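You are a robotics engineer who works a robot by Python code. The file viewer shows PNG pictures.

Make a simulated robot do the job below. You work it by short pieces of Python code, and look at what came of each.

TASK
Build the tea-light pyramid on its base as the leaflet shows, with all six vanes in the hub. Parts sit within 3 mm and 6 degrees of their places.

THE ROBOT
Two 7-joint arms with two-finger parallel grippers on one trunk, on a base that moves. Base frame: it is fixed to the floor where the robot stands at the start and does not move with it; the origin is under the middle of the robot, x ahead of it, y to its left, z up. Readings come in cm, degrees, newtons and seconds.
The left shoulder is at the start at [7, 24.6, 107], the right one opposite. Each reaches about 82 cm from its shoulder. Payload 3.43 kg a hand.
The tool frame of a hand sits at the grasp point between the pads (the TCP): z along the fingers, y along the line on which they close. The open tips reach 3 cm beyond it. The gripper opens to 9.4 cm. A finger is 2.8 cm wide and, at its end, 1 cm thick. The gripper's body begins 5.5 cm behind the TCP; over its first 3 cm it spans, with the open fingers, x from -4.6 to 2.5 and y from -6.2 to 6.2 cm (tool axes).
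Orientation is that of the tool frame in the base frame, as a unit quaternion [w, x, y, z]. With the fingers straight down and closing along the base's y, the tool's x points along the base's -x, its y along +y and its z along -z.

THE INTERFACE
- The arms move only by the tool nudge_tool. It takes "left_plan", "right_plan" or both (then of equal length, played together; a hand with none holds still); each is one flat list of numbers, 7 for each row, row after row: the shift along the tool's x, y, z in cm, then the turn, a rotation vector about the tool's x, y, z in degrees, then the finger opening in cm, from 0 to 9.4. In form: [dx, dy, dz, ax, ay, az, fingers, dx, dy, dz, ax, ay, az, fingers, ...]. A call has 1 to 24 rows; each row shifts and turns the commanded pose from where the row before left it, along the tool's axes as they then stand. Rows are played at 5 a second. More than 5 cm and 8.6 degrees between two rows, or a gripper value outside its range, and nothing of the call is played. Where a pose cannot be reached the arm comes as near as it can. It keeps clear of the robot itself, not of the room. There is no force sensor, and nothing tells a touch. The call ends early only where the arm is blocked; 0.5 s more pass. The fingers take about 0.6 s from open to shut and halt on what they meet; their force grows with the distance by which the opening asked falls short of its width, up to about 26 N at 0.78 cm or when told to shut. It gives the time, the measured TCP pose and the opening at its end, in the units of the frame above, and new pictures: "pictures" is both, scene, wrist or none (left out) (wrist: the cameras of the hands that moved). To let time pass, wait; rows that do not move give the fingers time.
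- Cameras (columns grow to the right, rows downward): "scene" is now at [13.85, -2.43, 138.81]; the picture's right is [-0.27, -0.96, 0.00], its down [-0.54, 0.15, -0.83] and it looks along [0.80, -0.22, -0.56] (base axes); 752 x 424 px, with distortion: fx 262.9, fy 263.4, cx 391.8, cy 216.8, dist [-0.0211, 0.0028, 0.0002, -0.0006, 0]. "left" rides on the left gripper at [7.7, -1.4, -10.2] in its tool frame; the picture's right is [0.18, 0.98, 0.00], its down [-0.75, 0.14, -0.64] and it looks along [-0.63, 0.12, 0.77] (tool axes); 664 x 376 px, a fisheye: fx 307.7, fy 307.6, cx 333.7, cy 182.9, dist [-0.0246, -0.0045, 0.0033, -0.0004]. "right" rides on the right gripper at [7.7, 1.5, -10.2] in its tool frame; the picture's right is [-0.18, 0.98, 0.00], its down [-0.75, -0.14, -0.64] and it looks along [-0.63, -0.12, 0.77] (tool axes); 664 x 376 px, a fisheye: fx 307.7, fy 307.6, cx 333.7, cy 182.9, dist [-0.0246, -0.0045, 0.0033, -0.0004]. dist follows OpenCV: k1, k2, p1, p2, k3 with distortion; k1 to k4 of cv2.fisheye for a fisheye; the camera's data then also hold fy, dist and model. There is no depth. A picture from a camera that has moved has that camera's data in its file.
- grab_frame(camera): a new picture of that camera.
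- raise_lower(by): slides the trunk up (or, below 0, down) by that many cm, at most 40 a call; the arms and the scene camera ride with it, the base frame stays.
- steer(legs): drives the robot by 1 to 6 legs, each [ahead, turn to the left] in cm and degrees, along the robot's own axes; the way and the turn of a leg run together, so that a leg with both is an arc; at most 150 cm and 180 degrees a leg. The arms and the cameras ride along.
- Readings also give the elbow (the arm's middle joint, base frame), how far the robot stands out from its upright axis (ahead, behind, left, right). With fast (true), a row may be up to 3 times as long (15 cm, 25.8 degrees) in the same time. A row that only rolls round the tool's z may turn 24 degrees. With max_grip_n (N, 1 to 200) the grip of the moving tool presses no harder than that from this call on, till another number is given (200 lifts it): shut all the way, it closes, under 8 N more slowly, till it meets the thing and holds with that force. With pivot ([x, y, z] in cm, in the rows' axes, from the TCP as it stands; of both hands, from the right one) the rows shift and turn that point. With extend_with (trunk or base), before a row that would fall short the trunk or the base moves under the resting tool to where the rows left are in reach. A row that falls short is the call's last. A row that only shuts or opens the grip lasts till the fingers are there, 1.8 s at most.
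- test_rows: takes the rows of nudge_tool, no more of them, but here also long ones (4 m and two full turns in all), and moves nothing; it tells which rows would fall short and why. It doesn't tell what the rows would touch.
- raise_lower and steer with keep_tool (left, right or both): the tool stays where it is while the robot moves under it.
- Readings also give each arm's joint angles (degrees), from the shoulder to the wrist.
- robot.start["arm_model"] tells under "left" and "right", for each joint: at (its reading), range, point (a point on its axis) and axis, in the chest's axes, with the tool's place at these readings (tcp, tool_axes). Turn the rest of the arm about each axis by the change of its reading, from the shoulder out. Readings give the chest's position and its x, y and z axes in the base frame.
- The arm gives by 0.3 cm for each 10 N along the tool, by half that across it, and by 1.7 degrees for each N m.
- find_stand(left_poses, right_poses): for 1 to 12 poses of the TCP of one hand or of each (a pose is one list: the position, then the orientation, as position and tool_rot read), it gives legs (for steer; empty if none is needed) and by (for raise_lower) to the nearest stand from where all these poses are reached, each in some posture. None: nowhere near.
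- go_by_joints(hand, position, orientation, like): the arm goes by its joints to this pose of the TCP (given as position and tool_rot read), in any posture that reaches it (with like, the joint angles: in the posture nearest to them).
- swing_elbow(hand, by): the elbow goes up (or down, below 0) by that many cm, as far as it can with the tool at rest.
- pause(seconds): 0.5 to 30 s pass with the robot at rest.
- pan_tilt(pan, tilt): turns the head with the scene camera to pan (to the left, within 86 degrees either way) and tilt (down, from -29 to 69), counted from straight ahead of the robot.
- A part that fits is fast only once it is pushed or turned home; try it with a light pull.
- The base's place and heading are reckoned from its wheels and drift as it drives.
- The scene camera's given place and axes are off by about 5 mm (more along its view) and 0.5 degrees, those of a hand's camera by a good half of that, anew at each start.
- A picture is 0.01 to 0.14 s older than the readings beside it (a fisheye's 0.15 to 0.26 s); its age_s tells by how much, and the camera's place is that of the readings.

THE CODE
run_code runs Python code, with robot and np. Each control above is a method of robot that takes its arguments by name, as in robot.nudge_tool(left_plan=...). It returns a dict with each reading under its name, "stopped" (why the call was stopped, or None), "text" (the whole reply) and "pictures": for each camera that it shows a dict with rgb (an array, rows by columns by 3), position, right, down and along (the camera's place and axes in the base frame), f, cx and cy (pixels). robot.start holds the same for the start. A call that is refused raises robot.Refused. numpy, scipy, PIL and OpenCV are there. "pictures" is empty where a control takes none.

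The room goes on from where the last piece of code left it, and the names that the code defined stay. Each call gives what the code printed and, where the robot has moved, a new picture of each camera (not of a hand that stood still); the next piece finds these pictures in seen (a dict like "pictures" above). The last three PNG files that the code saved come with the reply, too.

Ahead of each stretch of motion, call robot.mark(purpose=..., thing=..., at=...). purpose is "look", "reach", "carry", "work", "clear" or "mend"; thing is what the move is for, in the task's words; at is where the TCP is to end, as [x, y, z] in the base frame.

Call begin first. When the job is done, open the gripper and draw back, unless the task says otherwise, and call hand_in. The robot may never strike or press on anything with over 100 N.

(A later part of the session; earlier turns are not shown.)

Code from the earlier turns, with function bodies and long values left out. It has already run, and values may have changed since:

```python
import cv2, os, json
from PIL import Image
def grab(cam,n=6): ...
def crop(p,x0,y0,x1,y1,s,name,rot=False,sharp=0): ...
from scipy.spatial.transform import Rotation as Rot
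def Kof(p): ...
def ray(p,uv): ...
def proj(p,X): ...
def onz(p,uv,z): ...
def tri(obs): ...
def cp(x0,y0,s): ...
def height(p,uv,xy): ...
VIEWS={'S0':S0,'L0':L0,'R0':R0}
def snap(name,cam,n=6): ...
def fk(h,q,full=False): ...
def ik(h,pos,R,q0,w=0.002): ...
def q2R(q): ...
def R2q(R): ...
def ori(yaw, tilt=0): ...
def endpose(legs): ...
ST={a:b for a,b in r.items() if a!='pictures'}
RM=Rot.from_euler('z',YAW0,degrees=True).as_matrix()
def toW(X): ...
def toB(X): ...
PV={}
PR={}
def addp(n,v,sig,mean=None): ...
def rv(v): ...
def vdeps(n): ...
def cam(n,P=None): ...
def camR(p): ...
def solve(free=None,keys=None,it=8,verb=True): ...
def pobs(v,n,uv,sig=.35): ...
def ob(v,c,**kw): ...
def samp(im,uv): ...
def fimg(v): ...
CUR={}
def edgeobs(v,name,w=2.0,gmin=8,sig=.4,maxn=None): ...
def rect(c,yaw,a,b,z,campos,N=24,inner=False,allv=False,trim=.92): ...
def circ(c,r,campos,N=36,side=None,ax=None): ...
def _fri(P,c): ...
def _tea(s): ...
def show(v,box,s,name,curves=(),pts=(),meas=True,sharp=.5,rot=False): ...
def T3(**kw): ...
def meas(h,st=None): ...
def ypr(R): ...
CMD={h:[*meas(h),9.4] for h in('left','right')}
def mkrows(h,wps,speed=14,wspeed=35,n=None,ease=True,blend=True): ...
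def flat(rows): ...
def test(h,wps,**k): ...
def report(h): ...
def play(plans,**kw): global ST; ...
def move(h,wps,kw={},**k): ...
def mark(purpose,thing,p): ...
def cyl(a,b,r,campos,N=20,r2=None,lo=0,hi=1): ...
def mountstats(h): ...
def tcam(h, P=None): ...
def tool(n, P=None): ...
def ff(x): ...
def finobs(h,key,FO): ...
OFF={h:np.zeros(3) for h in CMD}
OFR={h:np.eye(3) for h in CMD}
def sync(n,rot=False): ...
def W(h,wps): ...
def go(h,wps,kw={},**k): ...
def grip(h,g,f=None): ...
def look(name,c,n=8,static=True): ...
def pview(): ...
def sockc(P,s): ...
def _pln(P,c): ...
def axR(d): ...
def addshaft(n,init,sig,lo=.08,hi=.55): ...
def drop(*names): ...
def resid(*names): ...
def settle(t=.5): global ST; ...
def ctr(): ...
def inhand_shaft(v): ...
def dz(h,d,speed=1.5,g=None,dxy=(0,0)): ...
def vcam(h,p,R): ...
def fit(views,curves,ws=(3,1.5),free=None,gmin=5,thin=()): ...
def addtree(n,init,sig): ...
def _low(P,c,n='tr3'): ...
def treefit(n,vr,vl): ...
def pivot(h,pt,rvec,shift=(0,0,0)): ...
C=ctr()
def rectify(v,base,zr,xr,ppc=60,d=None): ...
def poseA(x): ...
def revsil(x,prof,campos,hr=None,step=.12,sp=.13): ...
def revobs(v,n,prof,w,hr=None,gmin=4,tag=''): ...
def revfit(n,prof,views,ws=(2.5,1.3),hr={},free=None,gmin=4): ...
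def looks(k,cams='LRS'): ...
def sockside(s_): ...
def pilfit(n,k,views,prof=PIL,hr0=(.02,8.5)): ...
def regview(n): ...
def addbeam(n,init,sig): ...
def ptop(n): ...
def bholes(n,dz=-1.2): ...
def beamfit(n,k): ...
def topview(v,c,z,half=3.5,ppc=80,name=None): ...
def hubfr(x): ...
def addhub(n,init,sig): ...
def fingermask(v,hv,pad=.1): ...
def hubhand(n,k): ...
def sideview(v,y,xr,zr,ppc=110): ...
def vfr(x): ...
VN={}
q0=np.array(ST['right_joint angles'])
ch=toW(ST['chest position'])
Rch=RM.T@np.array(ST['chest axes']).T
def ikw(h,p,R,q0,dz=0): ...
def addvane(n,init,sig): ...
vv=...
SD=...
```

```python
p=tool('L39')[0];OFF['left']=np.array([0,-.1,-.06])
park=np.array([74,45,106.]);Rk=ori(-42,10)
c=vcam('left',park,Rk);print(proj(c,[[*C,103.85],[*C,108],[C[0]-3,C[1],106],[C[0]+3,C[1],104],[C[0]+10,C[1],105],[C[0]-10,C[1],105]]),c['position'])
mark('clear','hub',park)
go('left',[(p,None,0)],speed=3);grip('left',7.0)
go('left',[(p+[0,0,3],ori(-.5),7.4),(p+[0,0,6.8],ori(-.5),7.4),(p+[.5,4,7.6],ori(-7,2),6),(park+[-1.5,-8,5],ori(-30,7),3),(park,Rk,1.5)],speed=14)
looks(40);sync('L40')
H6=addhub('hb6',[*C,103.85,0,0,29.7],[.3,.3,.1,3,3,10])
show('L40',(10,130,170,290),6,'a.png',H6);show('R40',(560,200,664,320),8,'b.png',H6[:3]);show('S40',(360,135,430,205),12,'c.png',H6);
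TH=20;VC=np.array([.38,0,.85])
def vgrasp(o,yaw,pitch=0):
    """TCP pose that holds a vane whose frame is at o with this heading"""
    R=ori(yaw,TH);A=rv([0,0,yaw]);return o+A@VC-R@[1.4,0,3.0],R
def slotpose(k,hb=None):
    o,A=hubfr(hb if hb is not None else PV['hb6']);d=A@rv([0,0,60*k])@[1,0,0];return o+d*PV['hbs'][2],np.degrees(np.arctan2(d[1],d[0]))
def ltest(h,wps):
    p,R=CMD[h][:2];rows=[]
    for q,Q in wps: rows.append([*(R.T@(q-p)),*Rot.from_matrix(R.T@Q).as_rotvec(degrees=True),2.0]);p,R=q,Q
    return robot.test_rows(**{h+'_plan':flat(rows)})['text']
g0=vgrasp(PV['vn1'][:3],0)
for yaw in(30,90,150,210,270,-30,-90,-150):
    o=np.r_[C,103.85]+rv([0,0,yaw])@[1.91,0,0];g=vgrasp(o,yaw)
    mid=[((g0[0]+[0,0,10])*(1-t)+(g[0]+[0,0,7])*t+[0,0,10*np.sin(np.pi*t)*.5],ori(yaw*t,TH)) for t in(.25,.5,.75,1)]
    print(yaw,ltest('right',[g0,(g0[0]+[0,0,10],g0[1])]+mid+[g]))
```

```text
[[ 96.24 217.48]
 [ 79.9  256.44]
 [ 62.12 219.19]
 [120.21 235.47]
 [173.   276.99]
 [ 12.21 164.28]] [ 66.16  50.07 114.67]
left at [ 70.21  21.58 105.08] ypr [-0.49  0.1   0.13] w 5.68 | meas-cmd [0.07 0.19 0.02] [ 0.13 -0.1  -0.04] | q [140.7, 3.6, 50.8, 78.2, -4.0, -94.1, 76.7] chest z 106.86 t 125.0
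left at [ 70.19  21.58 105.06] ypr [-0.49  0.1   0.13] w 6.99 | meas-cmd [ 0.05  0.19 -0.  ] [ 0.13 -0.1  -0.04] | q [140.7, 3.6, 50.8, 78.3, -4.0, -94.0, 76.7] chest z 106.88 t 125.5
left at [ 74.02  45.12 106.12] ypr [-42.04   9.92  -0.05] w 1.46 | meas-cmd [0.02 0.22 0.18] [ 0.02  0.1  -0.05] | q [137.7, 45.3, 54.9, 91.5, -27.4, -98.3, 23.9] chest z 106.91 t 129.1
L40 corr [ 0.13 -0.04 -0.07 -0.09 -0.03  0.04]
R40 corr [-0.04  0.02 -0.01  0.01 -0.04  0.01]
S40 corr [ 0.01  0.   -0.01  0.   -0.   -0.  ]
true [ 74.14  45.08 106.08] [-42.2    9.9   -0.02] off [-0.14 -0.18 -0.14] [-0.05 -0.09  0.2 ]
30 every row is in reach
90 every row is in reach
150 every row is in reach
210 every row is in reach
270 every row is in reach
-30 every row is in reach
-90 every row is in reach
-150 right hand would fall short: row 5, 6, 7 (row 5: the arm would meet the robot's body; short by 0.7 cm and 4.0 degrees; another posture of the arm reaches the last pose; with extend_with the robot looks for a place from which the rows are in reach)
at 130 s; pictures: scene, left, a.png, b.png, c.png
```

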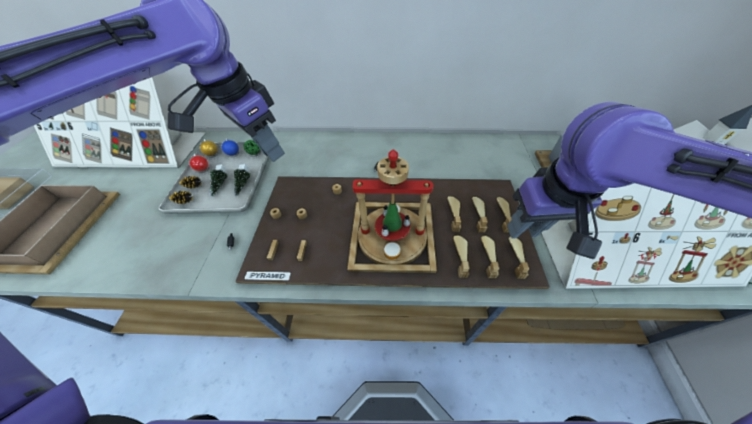

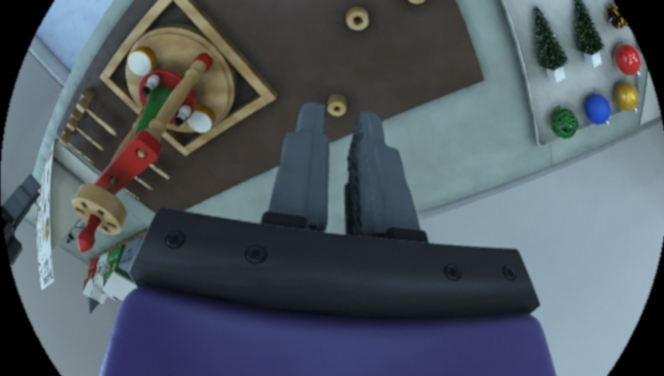

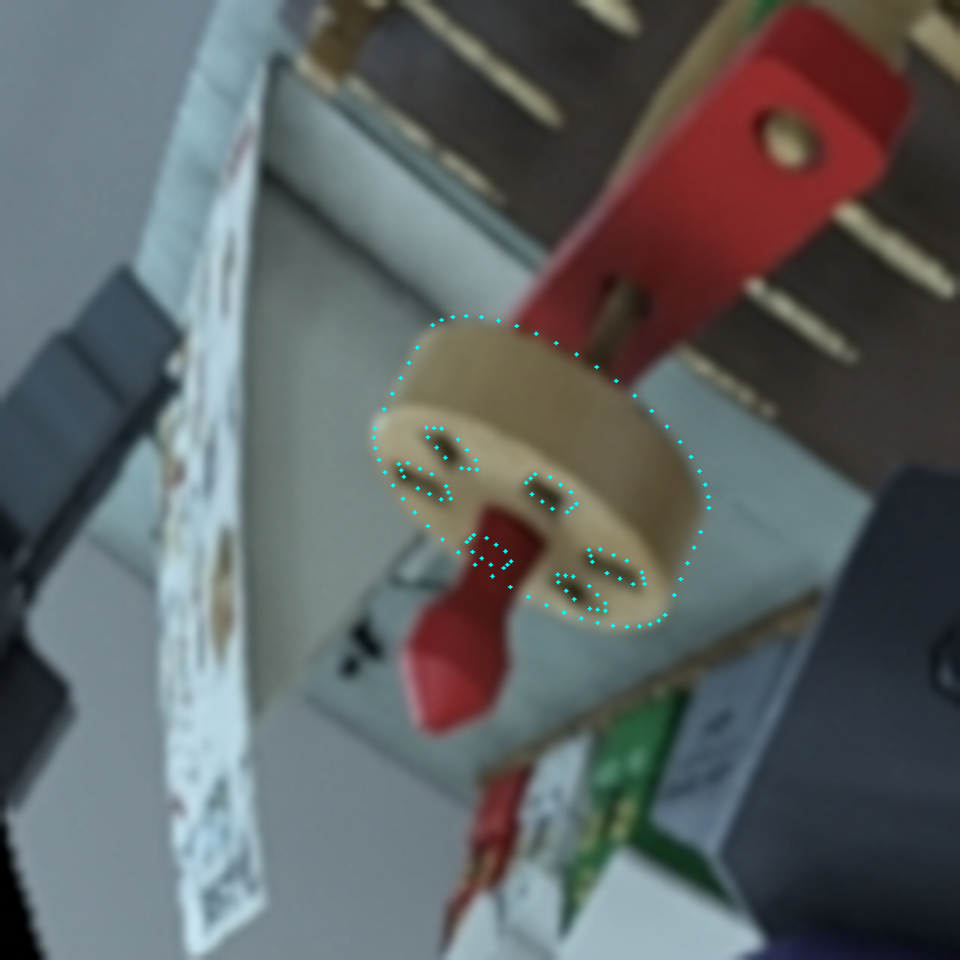

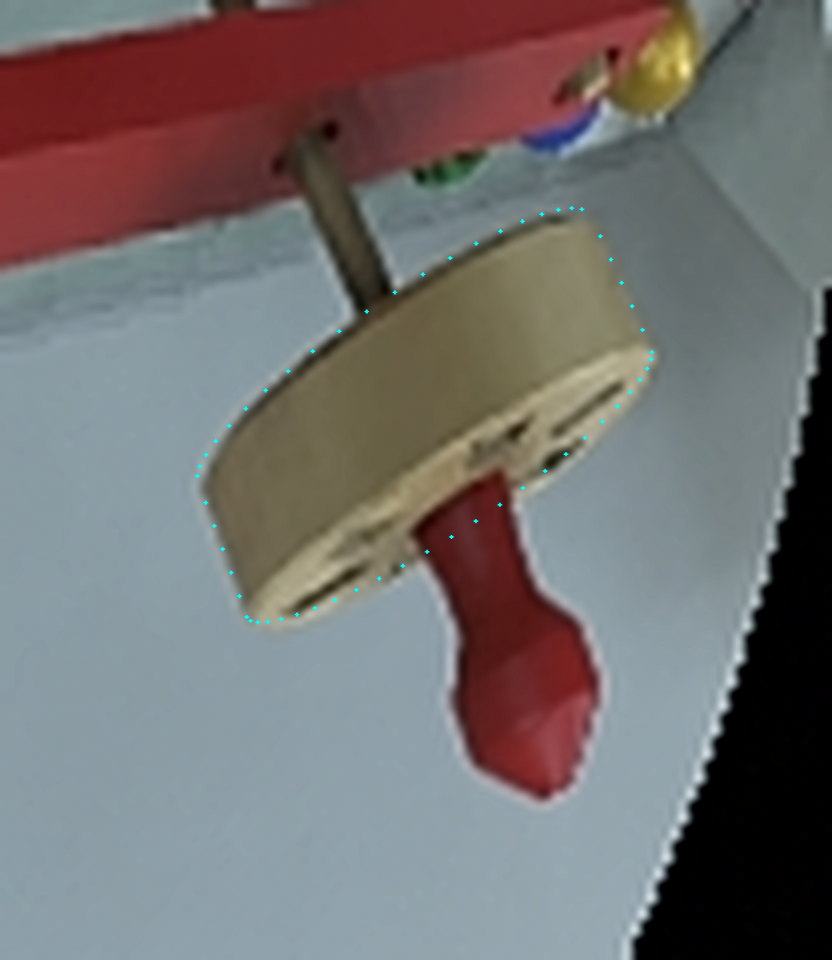

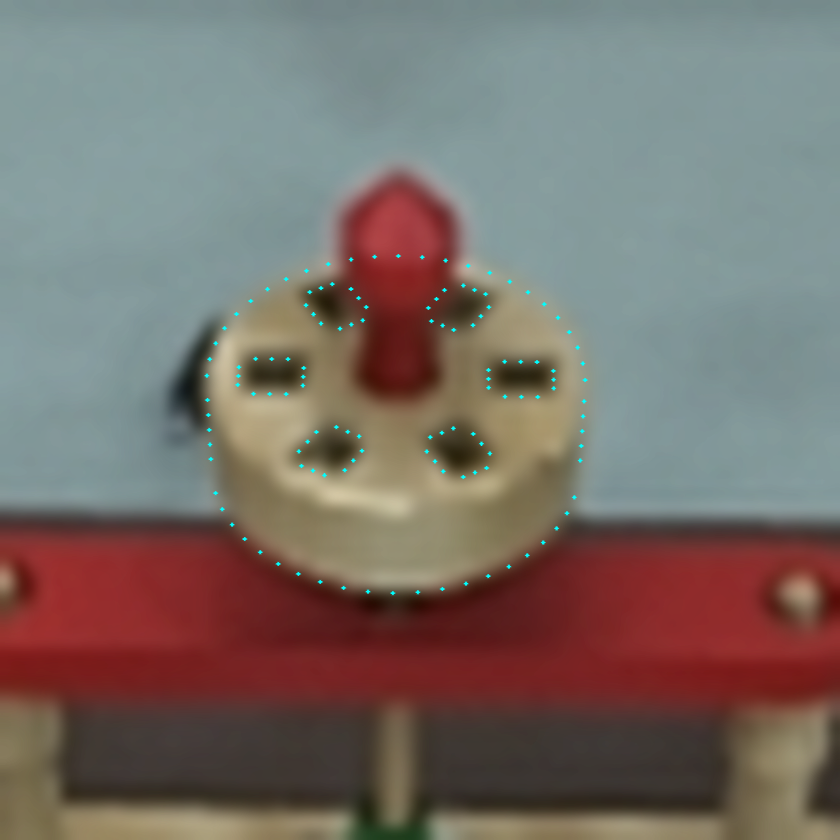

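```python
from scipy.spatial import cKDTree
def boxpts(lo,hi,d=.25):
    g=[np.linspace(a,b,max(2,int(np.ceil((b-a)/d))+1)) for a,b in zip(lo,hi)];P=np.stack(np.meshgrid(*g,indexing='ij'),-1).reshape(-1,3)
    return P[((P==lo)|(P==hi)).any(1)]
def cylpts(c,r,z0,z1,d=.25):
    a=np.linspace(0,2*np.pi,max(8,int(2*np.pi*r/d)),endpoint=False);o=[np.c_[c[0]+r*np.cos(a),c[1]+r*np.sin(a),np.full(len(a),z)] for z in np.linspace(z0,z1,max(2,int((z1-z0)/d)+1))]
    o+=[np.c_[c[0]+q*np.cos(a),c[1]+q*np.sin(a),np.full(len(a),z)] for q in np.arange(0,r,d) for z in(z0,z1)];return np.vstack(o)
def vanepts(peg=True):
    o=[boxpts([-.5,-.6,0],[1.3,.6,1.6],.1)]+([boxpts([-.45,-.35,-1.5],[.45,.35,0],.15)] if peg else [])
    e=np.array([0,np.cos(.5),np.sin(.5)]);n=np.array([0,-np.sin(.5),np.cos(.5)])
    for x in np.arange(1.3,8.7,.15):
        c=min(.54+.244*(x-1.3),2.1)
        for u in np.linspace(-c,c,int(c/.1)+2): o+=[np.array([[x,0,.91]])+e*u+n*t for t in(-.15,.15)]
    return np.vstack(o)
VP=vanepts()
def handpts(w,h='right'):
    o=[]
    for s in(1,-1):
        for b in(boxpts([-1.4,w/2,1],[1.4,w/2+1,3],.12),boxpts([-1.4,w/2,-5.5],[1.4,w/2+2,1],.35)): o.append(b*[1,s,1])
    o+=[boxpts([-2.7,-5.3,-11.5],[2.7,5.3,-5.5],.6),boxpts([-4.7,-2.5,-10.5],[-2.5,2.5,-5.5],.6),boxpts([6,-2 if h=='right' else -3.5,-13.5],[10.3,3.5 if h=='right' else 2,-9],.6),cylpts([0,0],5.5,-25,-11.5,.8)]
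    return np.vstack(o)
INHUB={};LEFTV=set(range(6))
def world(skip=None,hb=None):
    hb=PV['hb6'] if hb is None else hb;d={}
    d['frame']=np.vstack([cylpts(sockc(PV,s),.9,83,99.5) for s in(1,-1)]+[boxpts([C[0]-1.4,C[1]-8,98],[C[0]+1.4,C[1]+8,99.3],.3),cylpts(C,4.3,83,89.5,.5),cylpts(C,1.8,89,94,.5),cylpts(C,.3,94,102)])
    o,A=hubfr(hb);d['hub']=cylpts([0,0],2.9,-1.8,0,.15)@A.T+o
    d['finial']=np.vstack([cylpts([0,0],.65,0,1.6,.1),cylpts([0,0],.88,1.6,3.0,.1),cylpts([0,0],.5,3,3.75,.1)])@A.T+o
    for k in INHUB:
        B=A@rv([0,0,60*k]);d['in%d'%k]=(vanepts(False)+[1.91,0,0])@B.T+o
    for i in LEFTV:
        if i!=skip: o_,B=vfr(PV['vn%d'%i]);d['vn%d'%i]=VP@B.T+o_
    d['leaflet']=np.array([[56+17.7*t,y,80+25*t] for t in np.linspace(0,1,60) for y in np.arange(-18,-40,-.7)])
    d['left']=handpts(1.5,'left')@CMD['left'][1].T+CMD['left'][0]
    return {k:cKDTree(v) for k,v in d.items()}
def clear(h,wps,held=None,skip=None,hb=None,**k):
    _,poses=mkrows(h,wps,n=70,ease=False);Wd=world(skip,hb);best={}
    for j,(p,R,g) in enumerate(poses):
        p=p-OFF[h];X={'hand':handpts(max(g,1.15))@R.T+p}
        if held is not None: X['vane']=(VP[::3]@held[1].T+held[0])@R.T+p
        for a,P in X.items():
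            for n,t in Wd.items():
                dd=t.query(P,distance_upper_bound=4)[0].min()
                if dd<best.get((a,n),(4,0))[0]: best[(a,n)]=(round(dd,2),j)
    print('clearances:',{a+'-'+n:(float(v[0]),v[1]) for (a,n),v in best.items()})
fit(['L40','R40','S40'],H6[:3],(2,1.3),free=['hb6']);fit(['S40'],H6[3:],(1.3,),free=['hb6']);print(PV['hb6'])
OFR['right']=np.eye(3);sync('R40')
i=0;gp,Rg=vgrasp(PV['vn%d'%i][:3],PV['vn%d'%i][5])
wp=[(gp+[0,-.5,6],ori(0,19),2.6),(gp+[0,0,2.5],Rg,2.4)]
clear('right',W('right',wp+[(gp,Rg,2.0)]),skip=i)
mark('reach','vane',gp)
go('right',wp,speed=12)
looks(41,'RS');sync('R41')
show('R41',(240,20,420,220),6,'a.png',VN[i]);
```

```text
[ 70.22  21.48 103.91   0.47  -0.68  29.69]
true [ 60.45  -1.94 100.04] [ 5.12  9.99 -0.05] off [ 0.02 -0.02 -0.14] [ 0.05 -0.01 -0.11]
clearances: {'hand-vn1': (3.15, 69)}
right at [60.77  5.62 89.78] ypr [-0.49 19.85 -0.21] w 2.44 | meas-cmd [0.   0.05 0.03] [-0.2   0.15  0.06] | q [138.4, 46.8, 44.6, 138.2, -74.8, -71.3, 105.6] chest z 106.89 t 131.7
R41 corr [-0.04 -0.04 -0.06  0.08 -0.13  0.06]
S41 corr [ 0.01 -0.    0.01  0.    0.01  0.  ]
true [60.77  5.6  89.72] [-0.46 20.05 -0.14] off [ 0.   -0.03  0.03] [ 0.13  0.05 -0.11]
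at 132 s; pictures: scene, right, a.png
```

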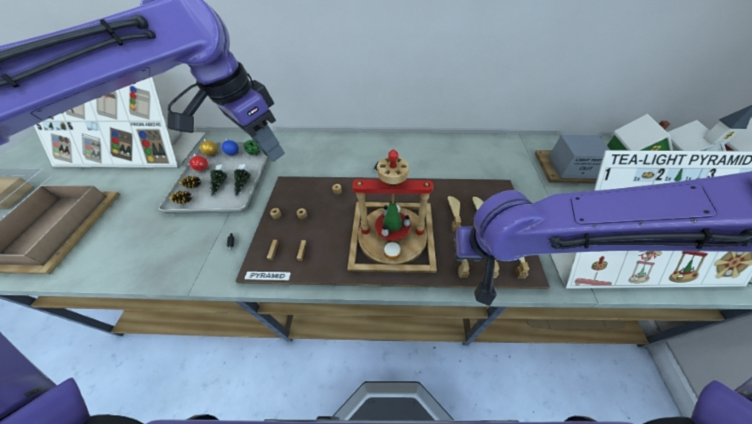

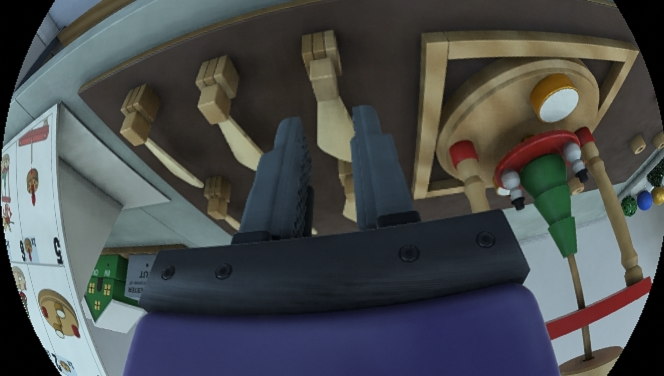

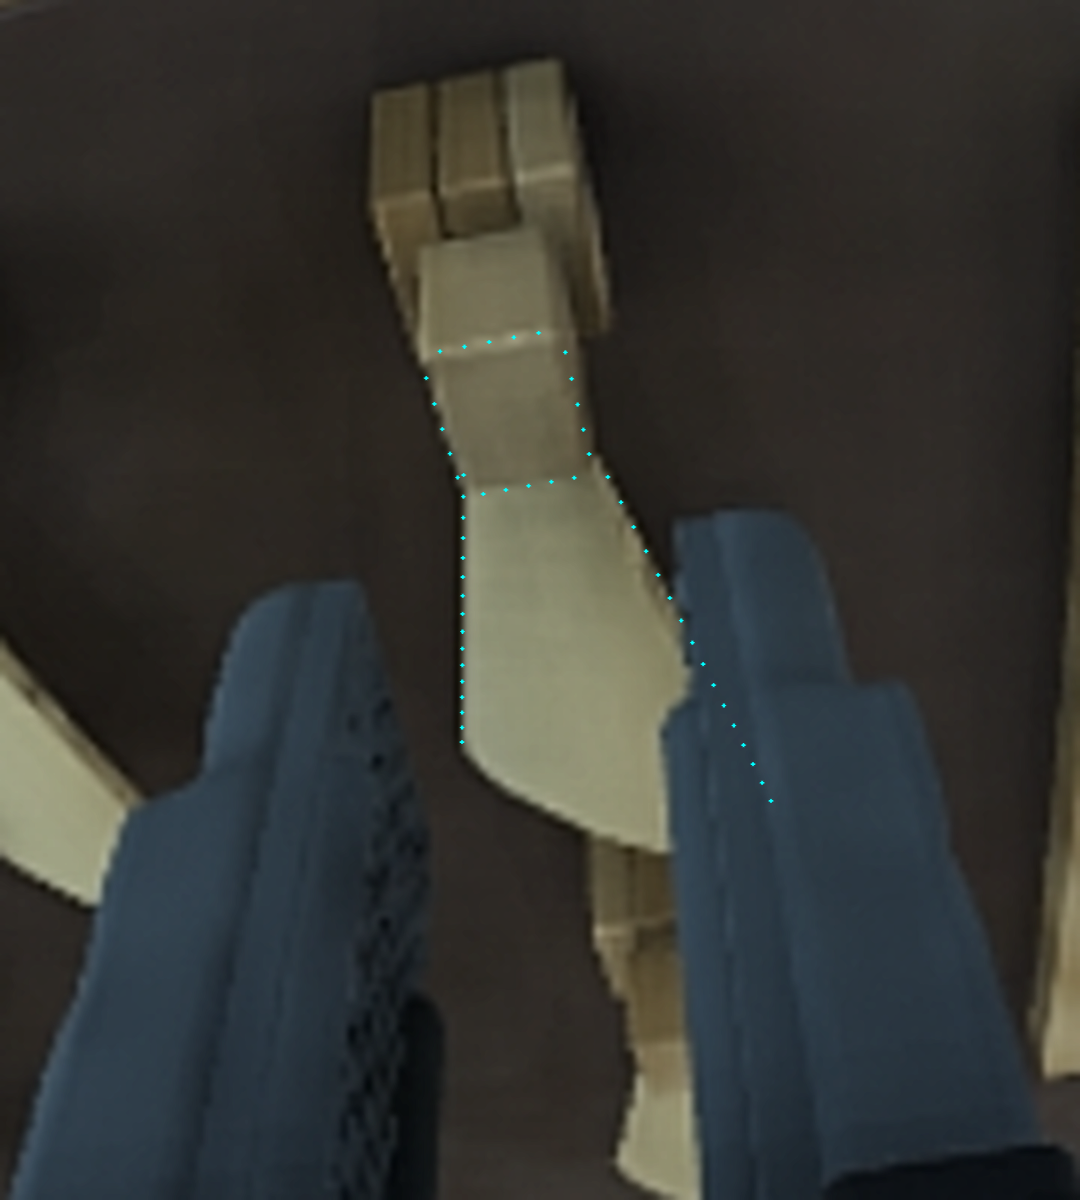

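```python
addp('vt',[8.6,.3],[.5,.2]);addp('vpeg',[.44,.34,1.45],[.1,.1,.3])
_addvane=addvane
def addvane(n,init,sig):
    o_=_addvane(n,init,sig)
    def inner(P,c):
        o,A=vfr(P[n]);s=P['vs'];t=np.linspace(.15,.85,5)
        L=[[s[0],s[2]*(2*u-1),0] for u in t]+[[s[0],sg*s[2],s[3]*u] for sg in(1,-1) for u in t];T=[[0,1,0]]*5+[[0,0,1]]*10
        return np.array(L)@A.T+o,np.array(T,float)@A.T,np.full(15,(A.T@(c-o))[0]<-3)
    def tip(P,c):
        o,A=vfr(P[n]);b=P['vb'];s=P['vt'];cl=A.T@(c-o);ph=np.radians(b[1]);e=np.array([0,np.cos(ph),np.sin(ph)]);nn=np.array([0,-np.sin(ph),np.cos(ph)]);u=np.linspace(-1.4,1.4,13)[:,None]
        L=np.array([1.,0,0])*(s[0]-s[1]*u*u)+e*u+[0,0,b[0]];T=np.array([1.,0,0])*(-2*s[1]*u)+e;out=np.array([1.,0,0])+e*2*s[1]*u
        v=cl-L;side=np.sign(v@nn)*np.where((v*out).sum(1)>0,-1,1);L=L+side[:,None]*nn*b[5]
        return L@A.T+o,T@A.T,np.ones(13,bool)
    def peg(P,c):
        o,A=vfr(P[n]);s=P['vpeg'];cl=A.T@(c-o);cs=np.array([[a*s[0],b*s[1]] for a in(1,-1) for b in(1,-1)]);v=-cl[:2];ang=(cs[:,0]*v[1]-cs[:,1]*v[0]);L=[];T=[]
        for k in(ang.argmax(),ang.argmin()):
            L+=[[*cs[k],-s[2]*u] for u in np.linspace(.2,.75,6)];T+=[[0,0,1]]*6
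        return np.array(L)@A.T+o,np.array(T,float)@A.T,np.ones(12,bool)
    CUR[n+'e']=([n,'vs'],inner);CUR[n+'p']=([n,'vb','vt'],tip);CUR[n+'g']=([n,'vpeg'],peg);return o_+[n+'e',n+'p']
for i in range(6):
    x=PV['vn%d'%i].copy();VN[i]=addvane('vn%d'%i,[x[0],x[1],83.15,0,.8,-.4],[.5,.5,.3,.7,1,2]);PV['vn%d'%i]=x
PR['vs'][1][3]=.3
VIEWS['R41']['mask']=fingermask('R41','R41');vv['R41']=[0,1,2]
for w in(3,1.8,1.2):
    for v,ii in vv.items():
        for i in ii:
            for c_ in(VN[i] if v[0]!='S' else VN[i][1::2]):
                if c_.endswith('e') and v not in('R41','R19','R35'): continue
                edgeobs(v,c_,w if c_[-1] in 'pe' else min(w,1.5),gmin=4)
    SD=solve(free=['vs','vb','vt','v_R41']+['vn%d'%i for i in range(6)],verb=False)
print(PV['vs'],SD['vs'],PV['vb'],PV['vt'])
for i in range(6): print(i,PV['vn%d'%i],SD['vn%d'%i])
sync('R41');show('R41',(110,20,380,200),5,'a.png',VN[0]+VN[1]+VN[2]);show('R35',(240,0,450,120),6,'b.png',VN[0]+VN[1]+VN[2]);
```

```text
[-0.5   1.3   0.59  1.41] [0.02 0.02 0.   0.01] [ 0.75 28.07  0.56  1.98  7.2   0.14] [8.45 0.22]
0 [60.08  5.61 83.41 -0.31  2.23 -0.6 ] [0.02 0.01 0.02 0.36 0.16 0.08]
1 [60.04 -0.89 83.39  0.77  1.99 -0.54] [0.02 0.01 0.02 0.31 0.18 0.08]
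2 [59.98 -7.41 83.41  0.63  2.22 -0.56] [0.02 0.01 0.02 0.29 0.16 0.11]
3 [72.55  5.47 83.44 -0.47  1.74 -0.32] [0.03 0.01 0.03 0.31 0.21 0.12]
4 [72.51 -1.04 83.42 -0.52  1.8  -0.24] [0.02 0.02 0.03 0.3  0.19 0.15]
5 [72.46 -7.56 83.4  -0.6   1.72 -0.14] [0.03 0.04 0.04 0.31 0.27 0.27]
true [60.78  5.59 89.72] [-0.44 20.06 -0.15] off [-0.01 -0.02  0.03] [ 0.14  0.05 -0.13]
at 132 s; pictures: a.png, b.png
```

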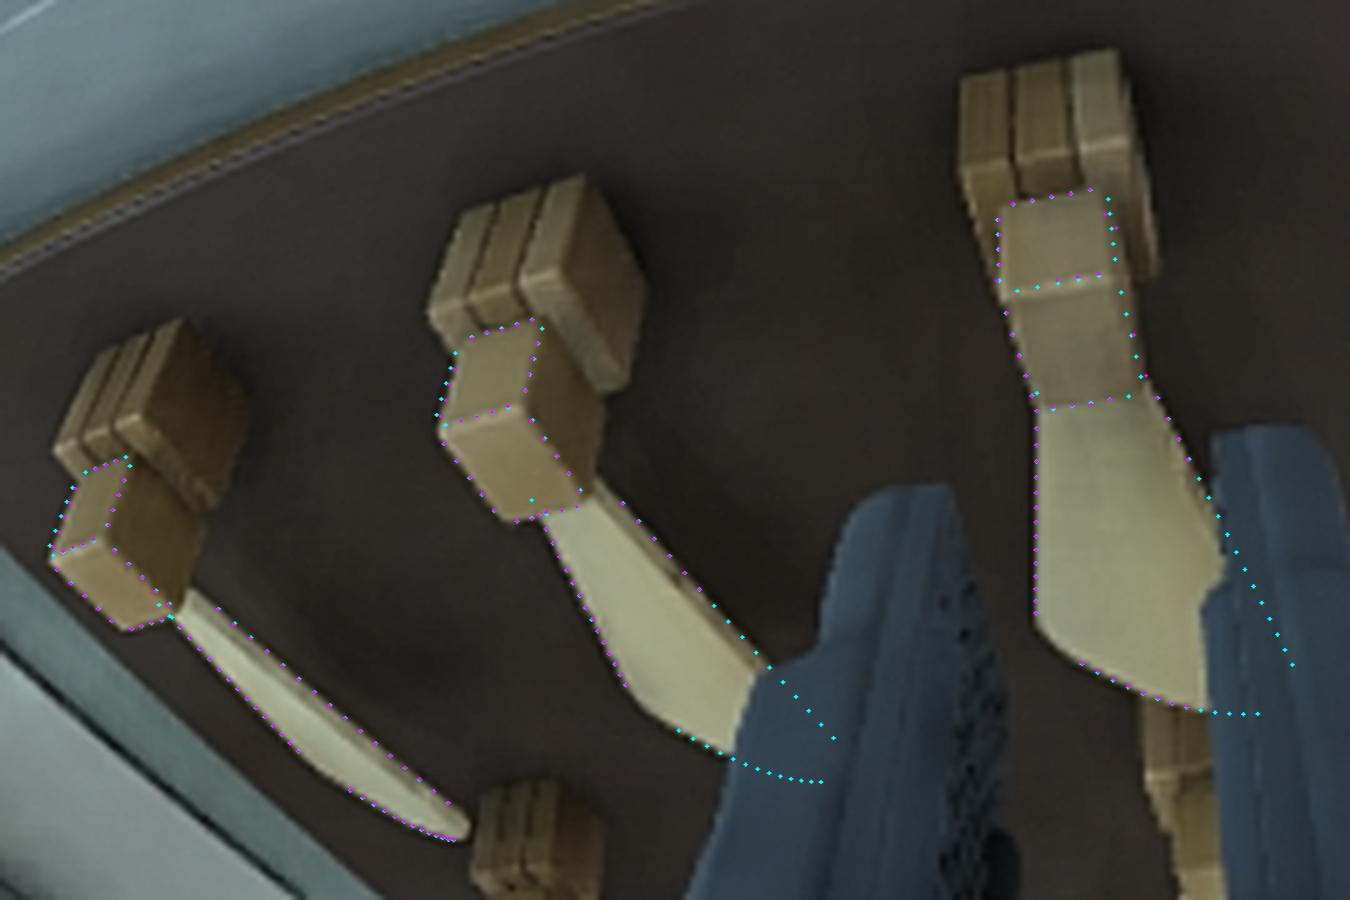

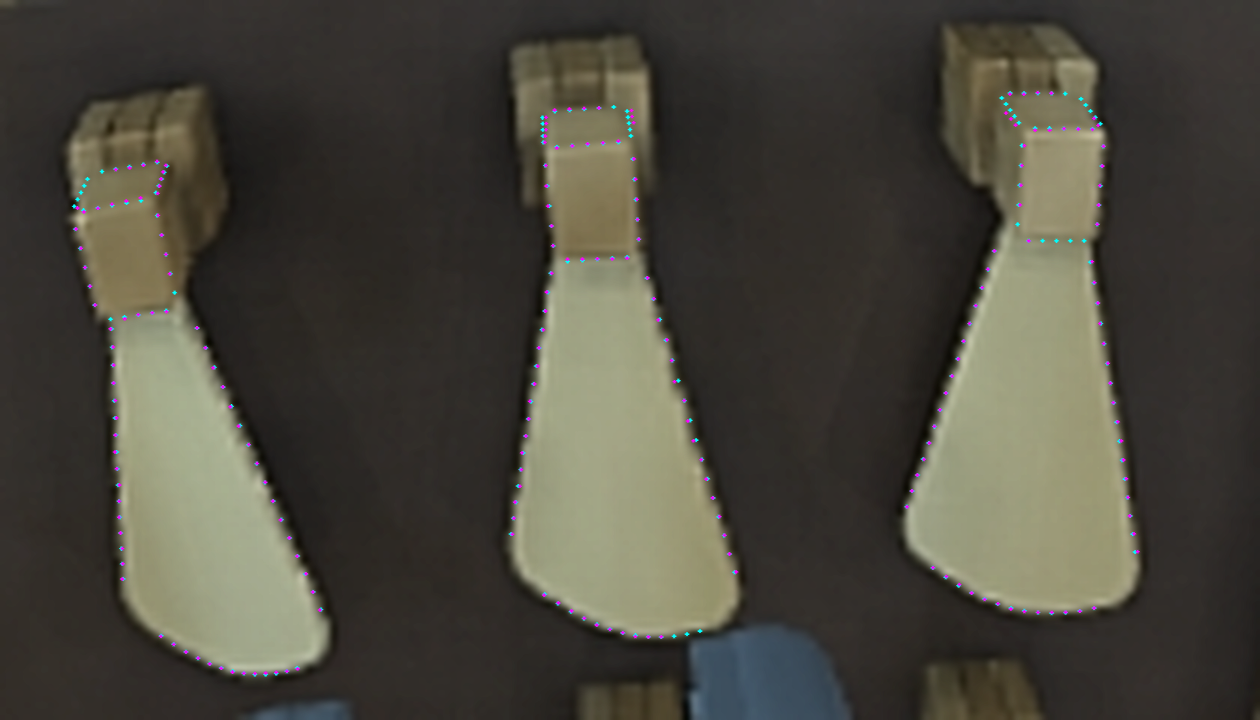

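```python
print({k:np.round(PV[k],2) for k in ['vs','vb','vt','vpeg','hbs']})
Image.fromarray(cam('R41')['rgb']).resize((1328,752),Image.LANCZOS).save('a.png')
Image.fromarray(cam('S41')['rgb']).resize((1504,848),Image.LANCZOS).save('b.png')
```

```text
{'vs': array([-0.5 ,  1.3 ,  0.59,  1.41]), 'vb': array([ 0.75, 28.07,  0.56,  1.98,  7.2 ,  0.14]), 'vt': array([8.45, 0.22]), 'vpeg': array([0.44, 0.34, 1.45]), 'hbs': array([2.88, 1.72, 1.91, 0.5 , 0.4 ])}
at 132 s; pictures: a.png, b.png
```

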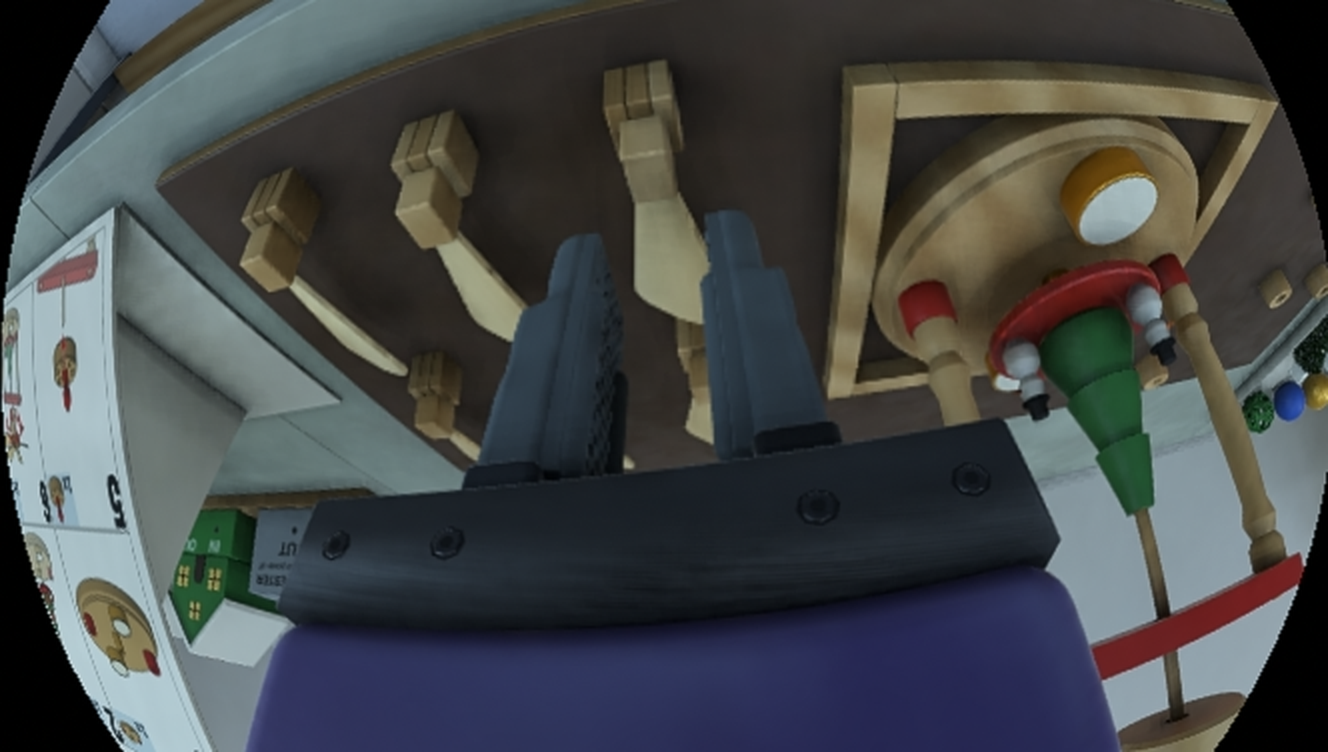

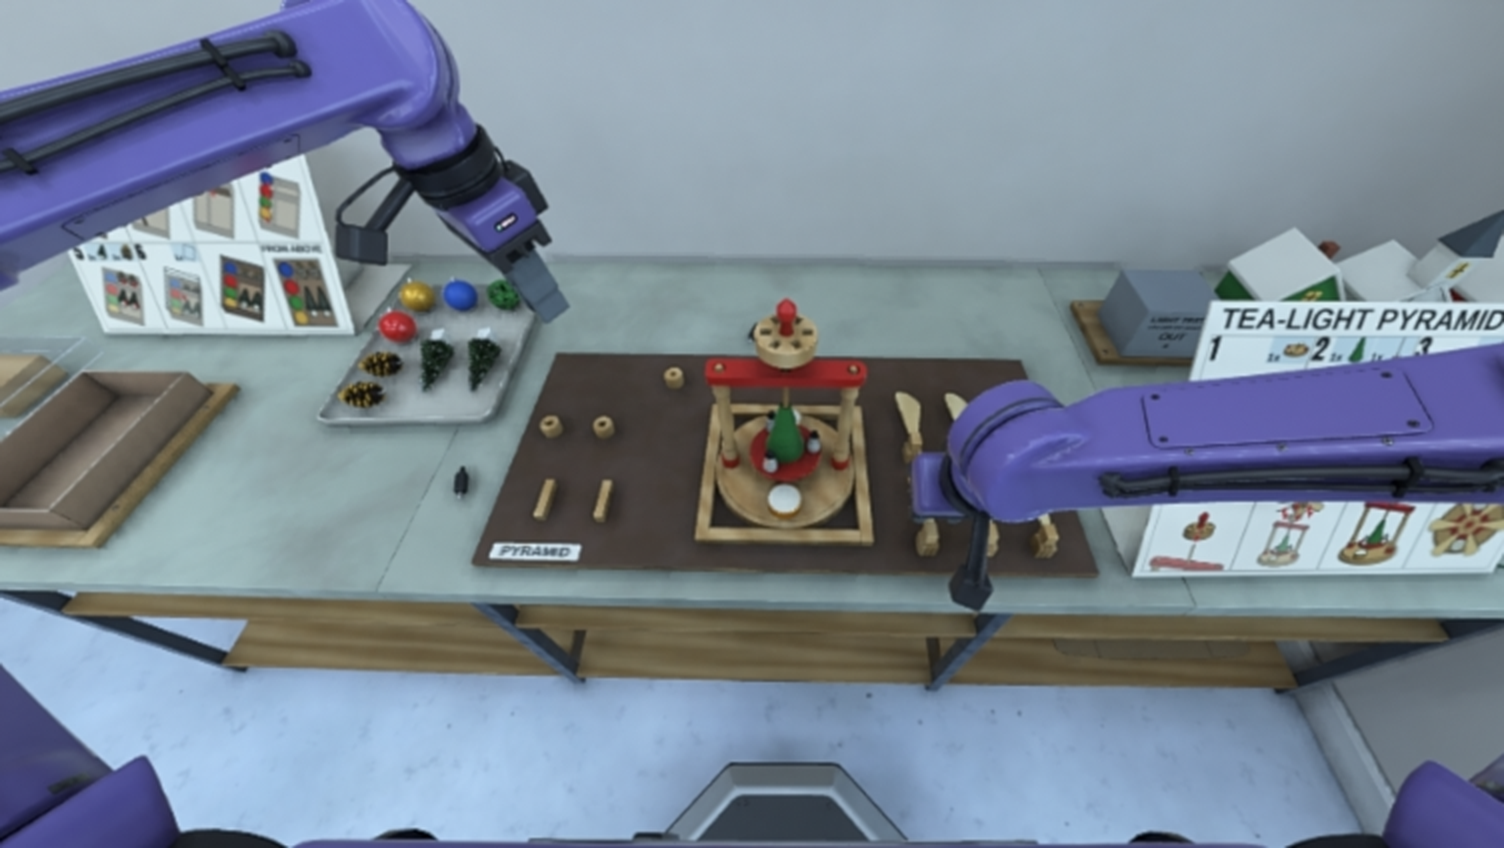

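```python
VC=np.array([.38,0,.66])
_vp=vanepts
def vanepts(peg=True):
    o=[boxpts([-.5,-.6,0],[1.3,.6,1.41],.1)]+([boxpts([-.45,-.35,-1.6],[.45,.35,0],.15)] if peg else [])
    e=np.array([0,np.cos(.49),np.sin(.49)]);n=np.array([0,-np.sin(.49),np.cos(.49)])
    for x in np.arange(1.3,8.5,.15):
        c=min(.56+.241*(x-1.3),2.0)
        for u in np.linspace(-c,c,int(c/.1)+2): o+=[np.array([[x,0,.75]])+e*u+n*t for t in(-.15,.15)]
    return np.vstack(o)
VP=vanepts()
v=PV['vn0'];p,R=vgrasp(v[:3]+[.02,0,0],v[5]);print(p,ypr(R))
mark('reach','vane',p)
r=go('right',[(p,R,2.0)],speed=4)
looks(42,'RS');sync('R42')
show('R42',(250,10,420,190),6,'a.png',VN[0])
```

```text
[60.77  5.6  87.37] [-0.6 20.   0. ]
right at [60.97  5.61 87.36] ypr [-0.49 19.85 -0.21] w 2.04 | meas-cmd [ 0.21  0.03 -0.03] [-0.2   0.15  0.03] | q [134.2, 46.0, 43.7, 138.0, -80.7, -69.9, 108.1] chest z 106.97 t 133.8
R42 corr [-0.22 -0.04  0.04  0.09 -0.13  0.05]
S42 corr [-0.   -0.   -0.01  0.   -0.01 -0.  ]
true [60.79  5.59 87.44] [-0.47 20.03 -0.17] off [-0.02 -0.01 -0.05] [ 0.16  0.03 -0.07]
at 134 s; pictures: scene, right, a.png
```

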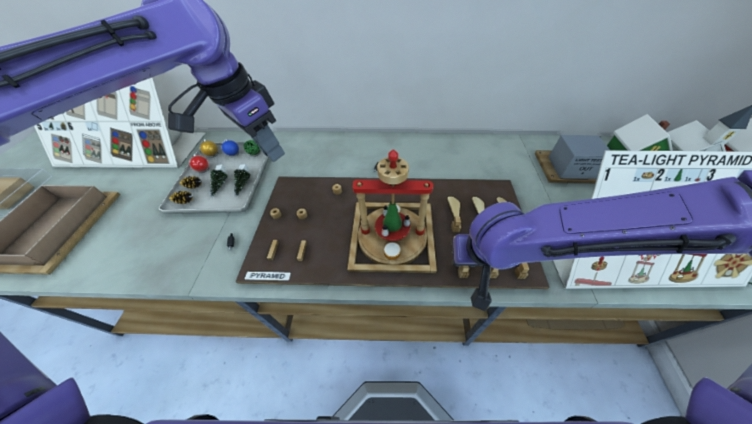

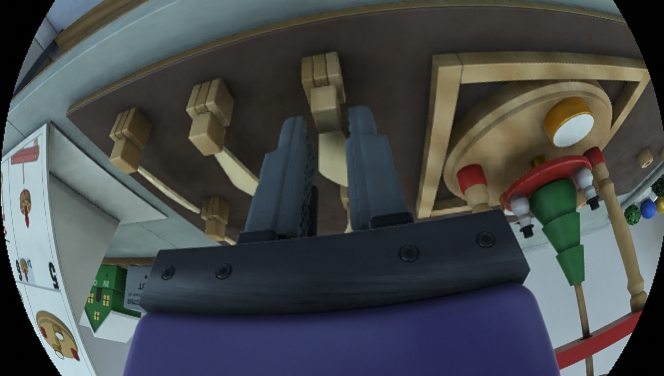

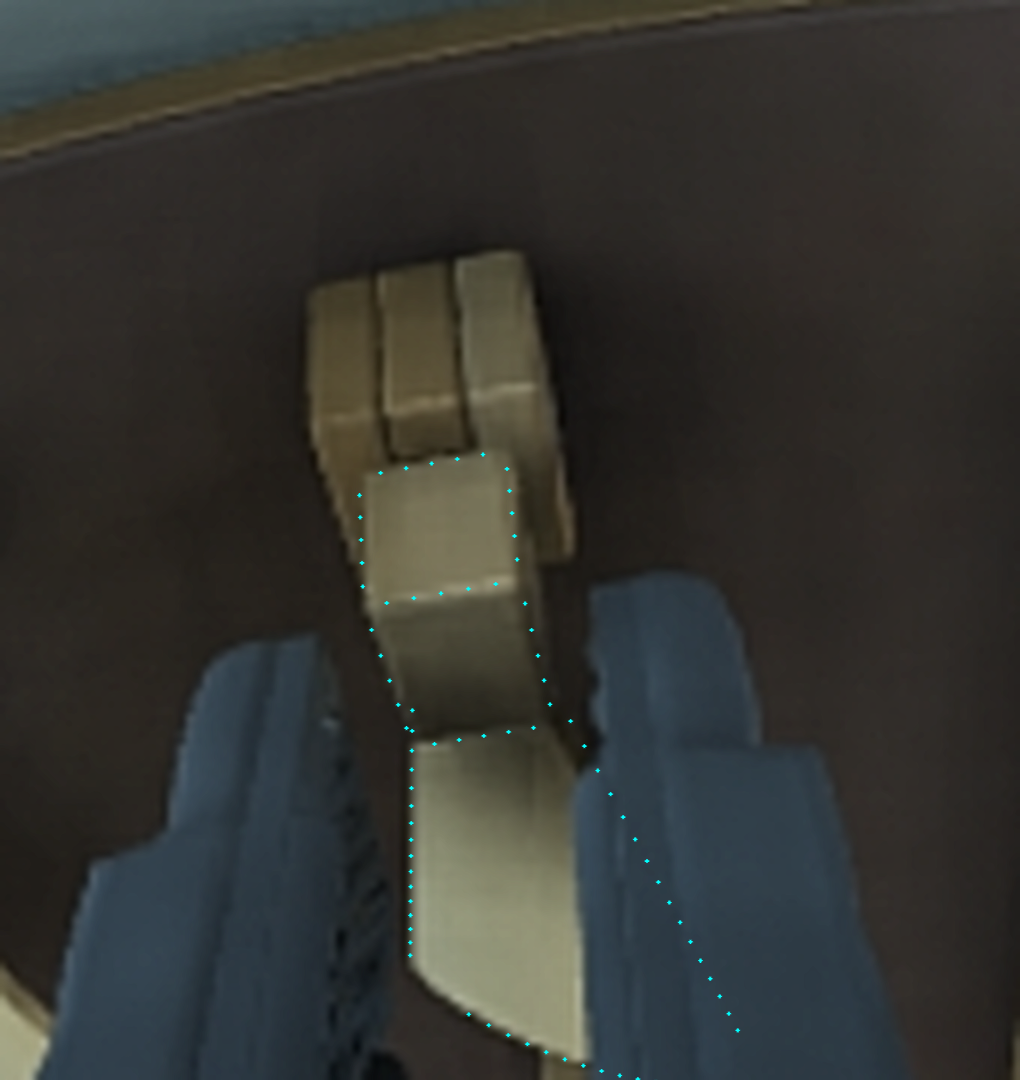

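```python
p,R=tool('R42');w=1.02
pts=[p+R@[a,s*(w+b),z] for s in(1,-1) for a in(1.4,) for b in(0,1) for z in(3,2.5,2,1)]
VIEWS['R42']['mask']=fingermask('R42','R42')
SD=fit(['R42'],VN[0],ws=(2.5,1.5),free=['vn0']);print(PV['vn0'],SD)
show('R42',(270,60,400,170),8,'a.png',VN[0],pts)
o,A=vfr(PV['vn0']);print('corner in vane',A.T@(p+R@[1.4,0,3]-o))
```

```text
[60.09  5.62 83.39  0.02  2.2  -0.68] {'vn0': array([0.01, 0.01, 0.01, 0.29, 0.08, 0.07])}
corner in vane [ 0.38 -0.03  0.77]
at 134 s; pictures: a.png
```

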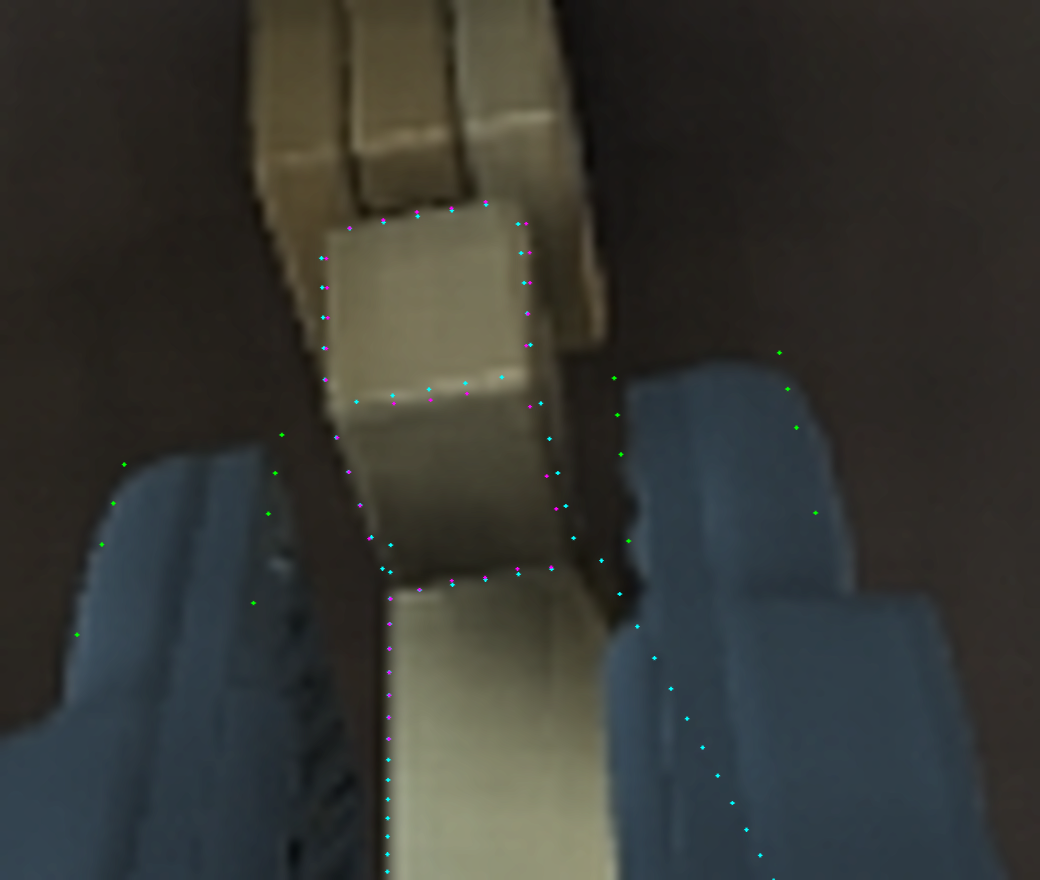

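```python
r=play({'right':(np.array([[*(CMD['right'][1].T@[0,.02,-.12]),0,0,0,0]]),[(CMD['right'][0]+[0,.02,-.12],CMD['right'][1],0)])},max_grip_n=16)
r=grip('right',0)
looks(43,'R');sync('R43')
show('R43',(270,50,400,170),8,'a.png',VN[0],meas=False)
```

```text
right at [60.7   5.55 87.36] ypr [-0.48 20.09 -0.3 ] w 1.13 | meas-cmd [-0.06 -0.05  0.09] [-0.28 -0.09  0.02] | q [134.1, 45.9, 43.6, 138.1, -81.1, -69.8, 108.5] chest z 106.97 t 135.7
right at [60.7   5.56 87.36] ypr [-0.48 20.09 -0.3 ] w 1.13 | meas-cmd [-0.07 -0.04  0.09] [-0.28 -0.09  0.02] | q [134.1, 45.8, 43.6, 138.1, -81.1, -69.8, 108.5] chest z 106.97 t 136.5
R43 corr [ 0.05  0.02 -0.05  0.05 -0.1   0.03]
true [60.78  5.6  87.35] [-0.44 20.19 -0.25] off [-0.02 -0.01 -0.08] [ 0.24  0.19 -0.07]
at 137 s; pictures: scene, right, a.png
```

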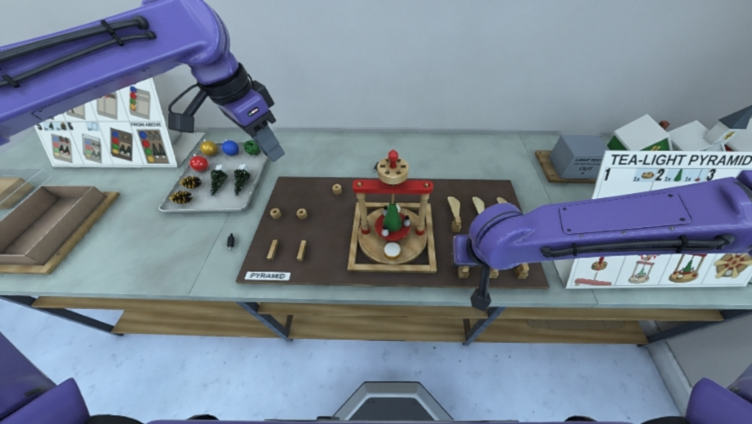

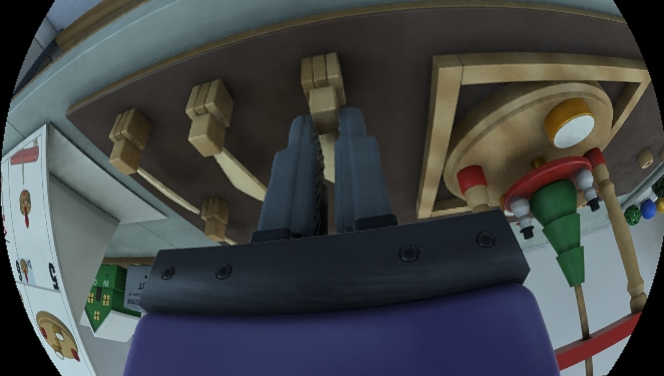

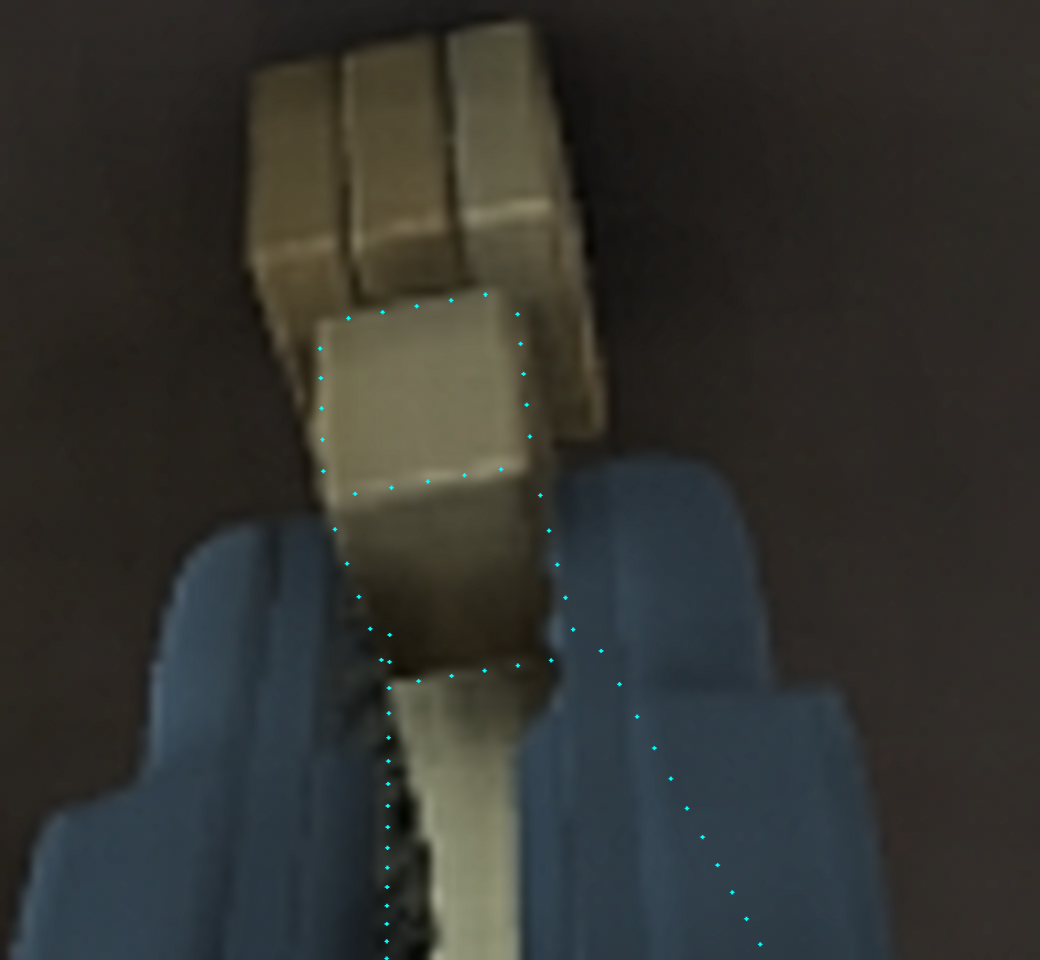

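```python
p0,R0=tool('R43');o,A=vfr(PV['vn0']);HELD=(R0.T@(o-p0),R0.T@A);print(HELD[0])
sp,sy=slotpose(0);pt,Rt=vgrasp(sp,sy);mark('carry','vane',pt)
OFF['right']=np.array([-.02,-.01,-.03])
r=move('right',[(CMD['right'][0]+[.05,0,2.2],None,None),(CMD['right'][0]+[.05,0,5.0],None,None)],speed=5)
looks(44,'RLS');sync('R44')
def heldpose(v,H=None):
    H=H or HELD;p,R=tool(v);o=p+R@H[0];A=R@H[1];yaw=np.degrees(np.arctan2(A[1,0],A[0,0]))
    for _ in range(3):
        e=Rot.from_matrix(rv([0,0,-yaw])@A).as_rotvec(degrees=True);yaw+=e[2]
    return np.r_[o,e[0],e[1],yaw]
x=heldpose('R44');print(x)
cv_=addvane('va44',x,[.1,.1,.1,1,2,1])
show('R44',(270,30,400,170),7,'a.png',cv_+['va44g'],meas=False)
uv=proj(cam('L44'),x[:3][None]).ravel();print(uv)
```

```text
[2.02 0.03 3.47]
right at [60.78  5.76 92.29] ypr [-0.48 20.09 -0.3 ] w 1.12 | meas-cmd [-0.03  0.16  0.02] [-0.28 -0.09  0.02] | q [141.3, 48.1, 47.0, 137.8, -68.7, -74.6, 103.7] chest z 106.92 t 139.1
R44 corr [-0.03 -0.14  0.    0.   -0.05  0.05]
L44 corr [ 0.13 -0.04 -0.07 -0.09 -0.02  0.03]
S44 corr [ 0.02 -0.02  0.    0.02  0.02  0.01]
true [60.78  5.63 92.33] [-0.44 20.23 -0.3 ] off [ 0.03 -0.03 -0.06] [ 0.28  0.22 -0.06]
[60.09  5.65 88.37 -0.03  2.16 -0.7 ]
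[ 66.15 120.97]
at 140 s; pictures: scene, right, a.png
```

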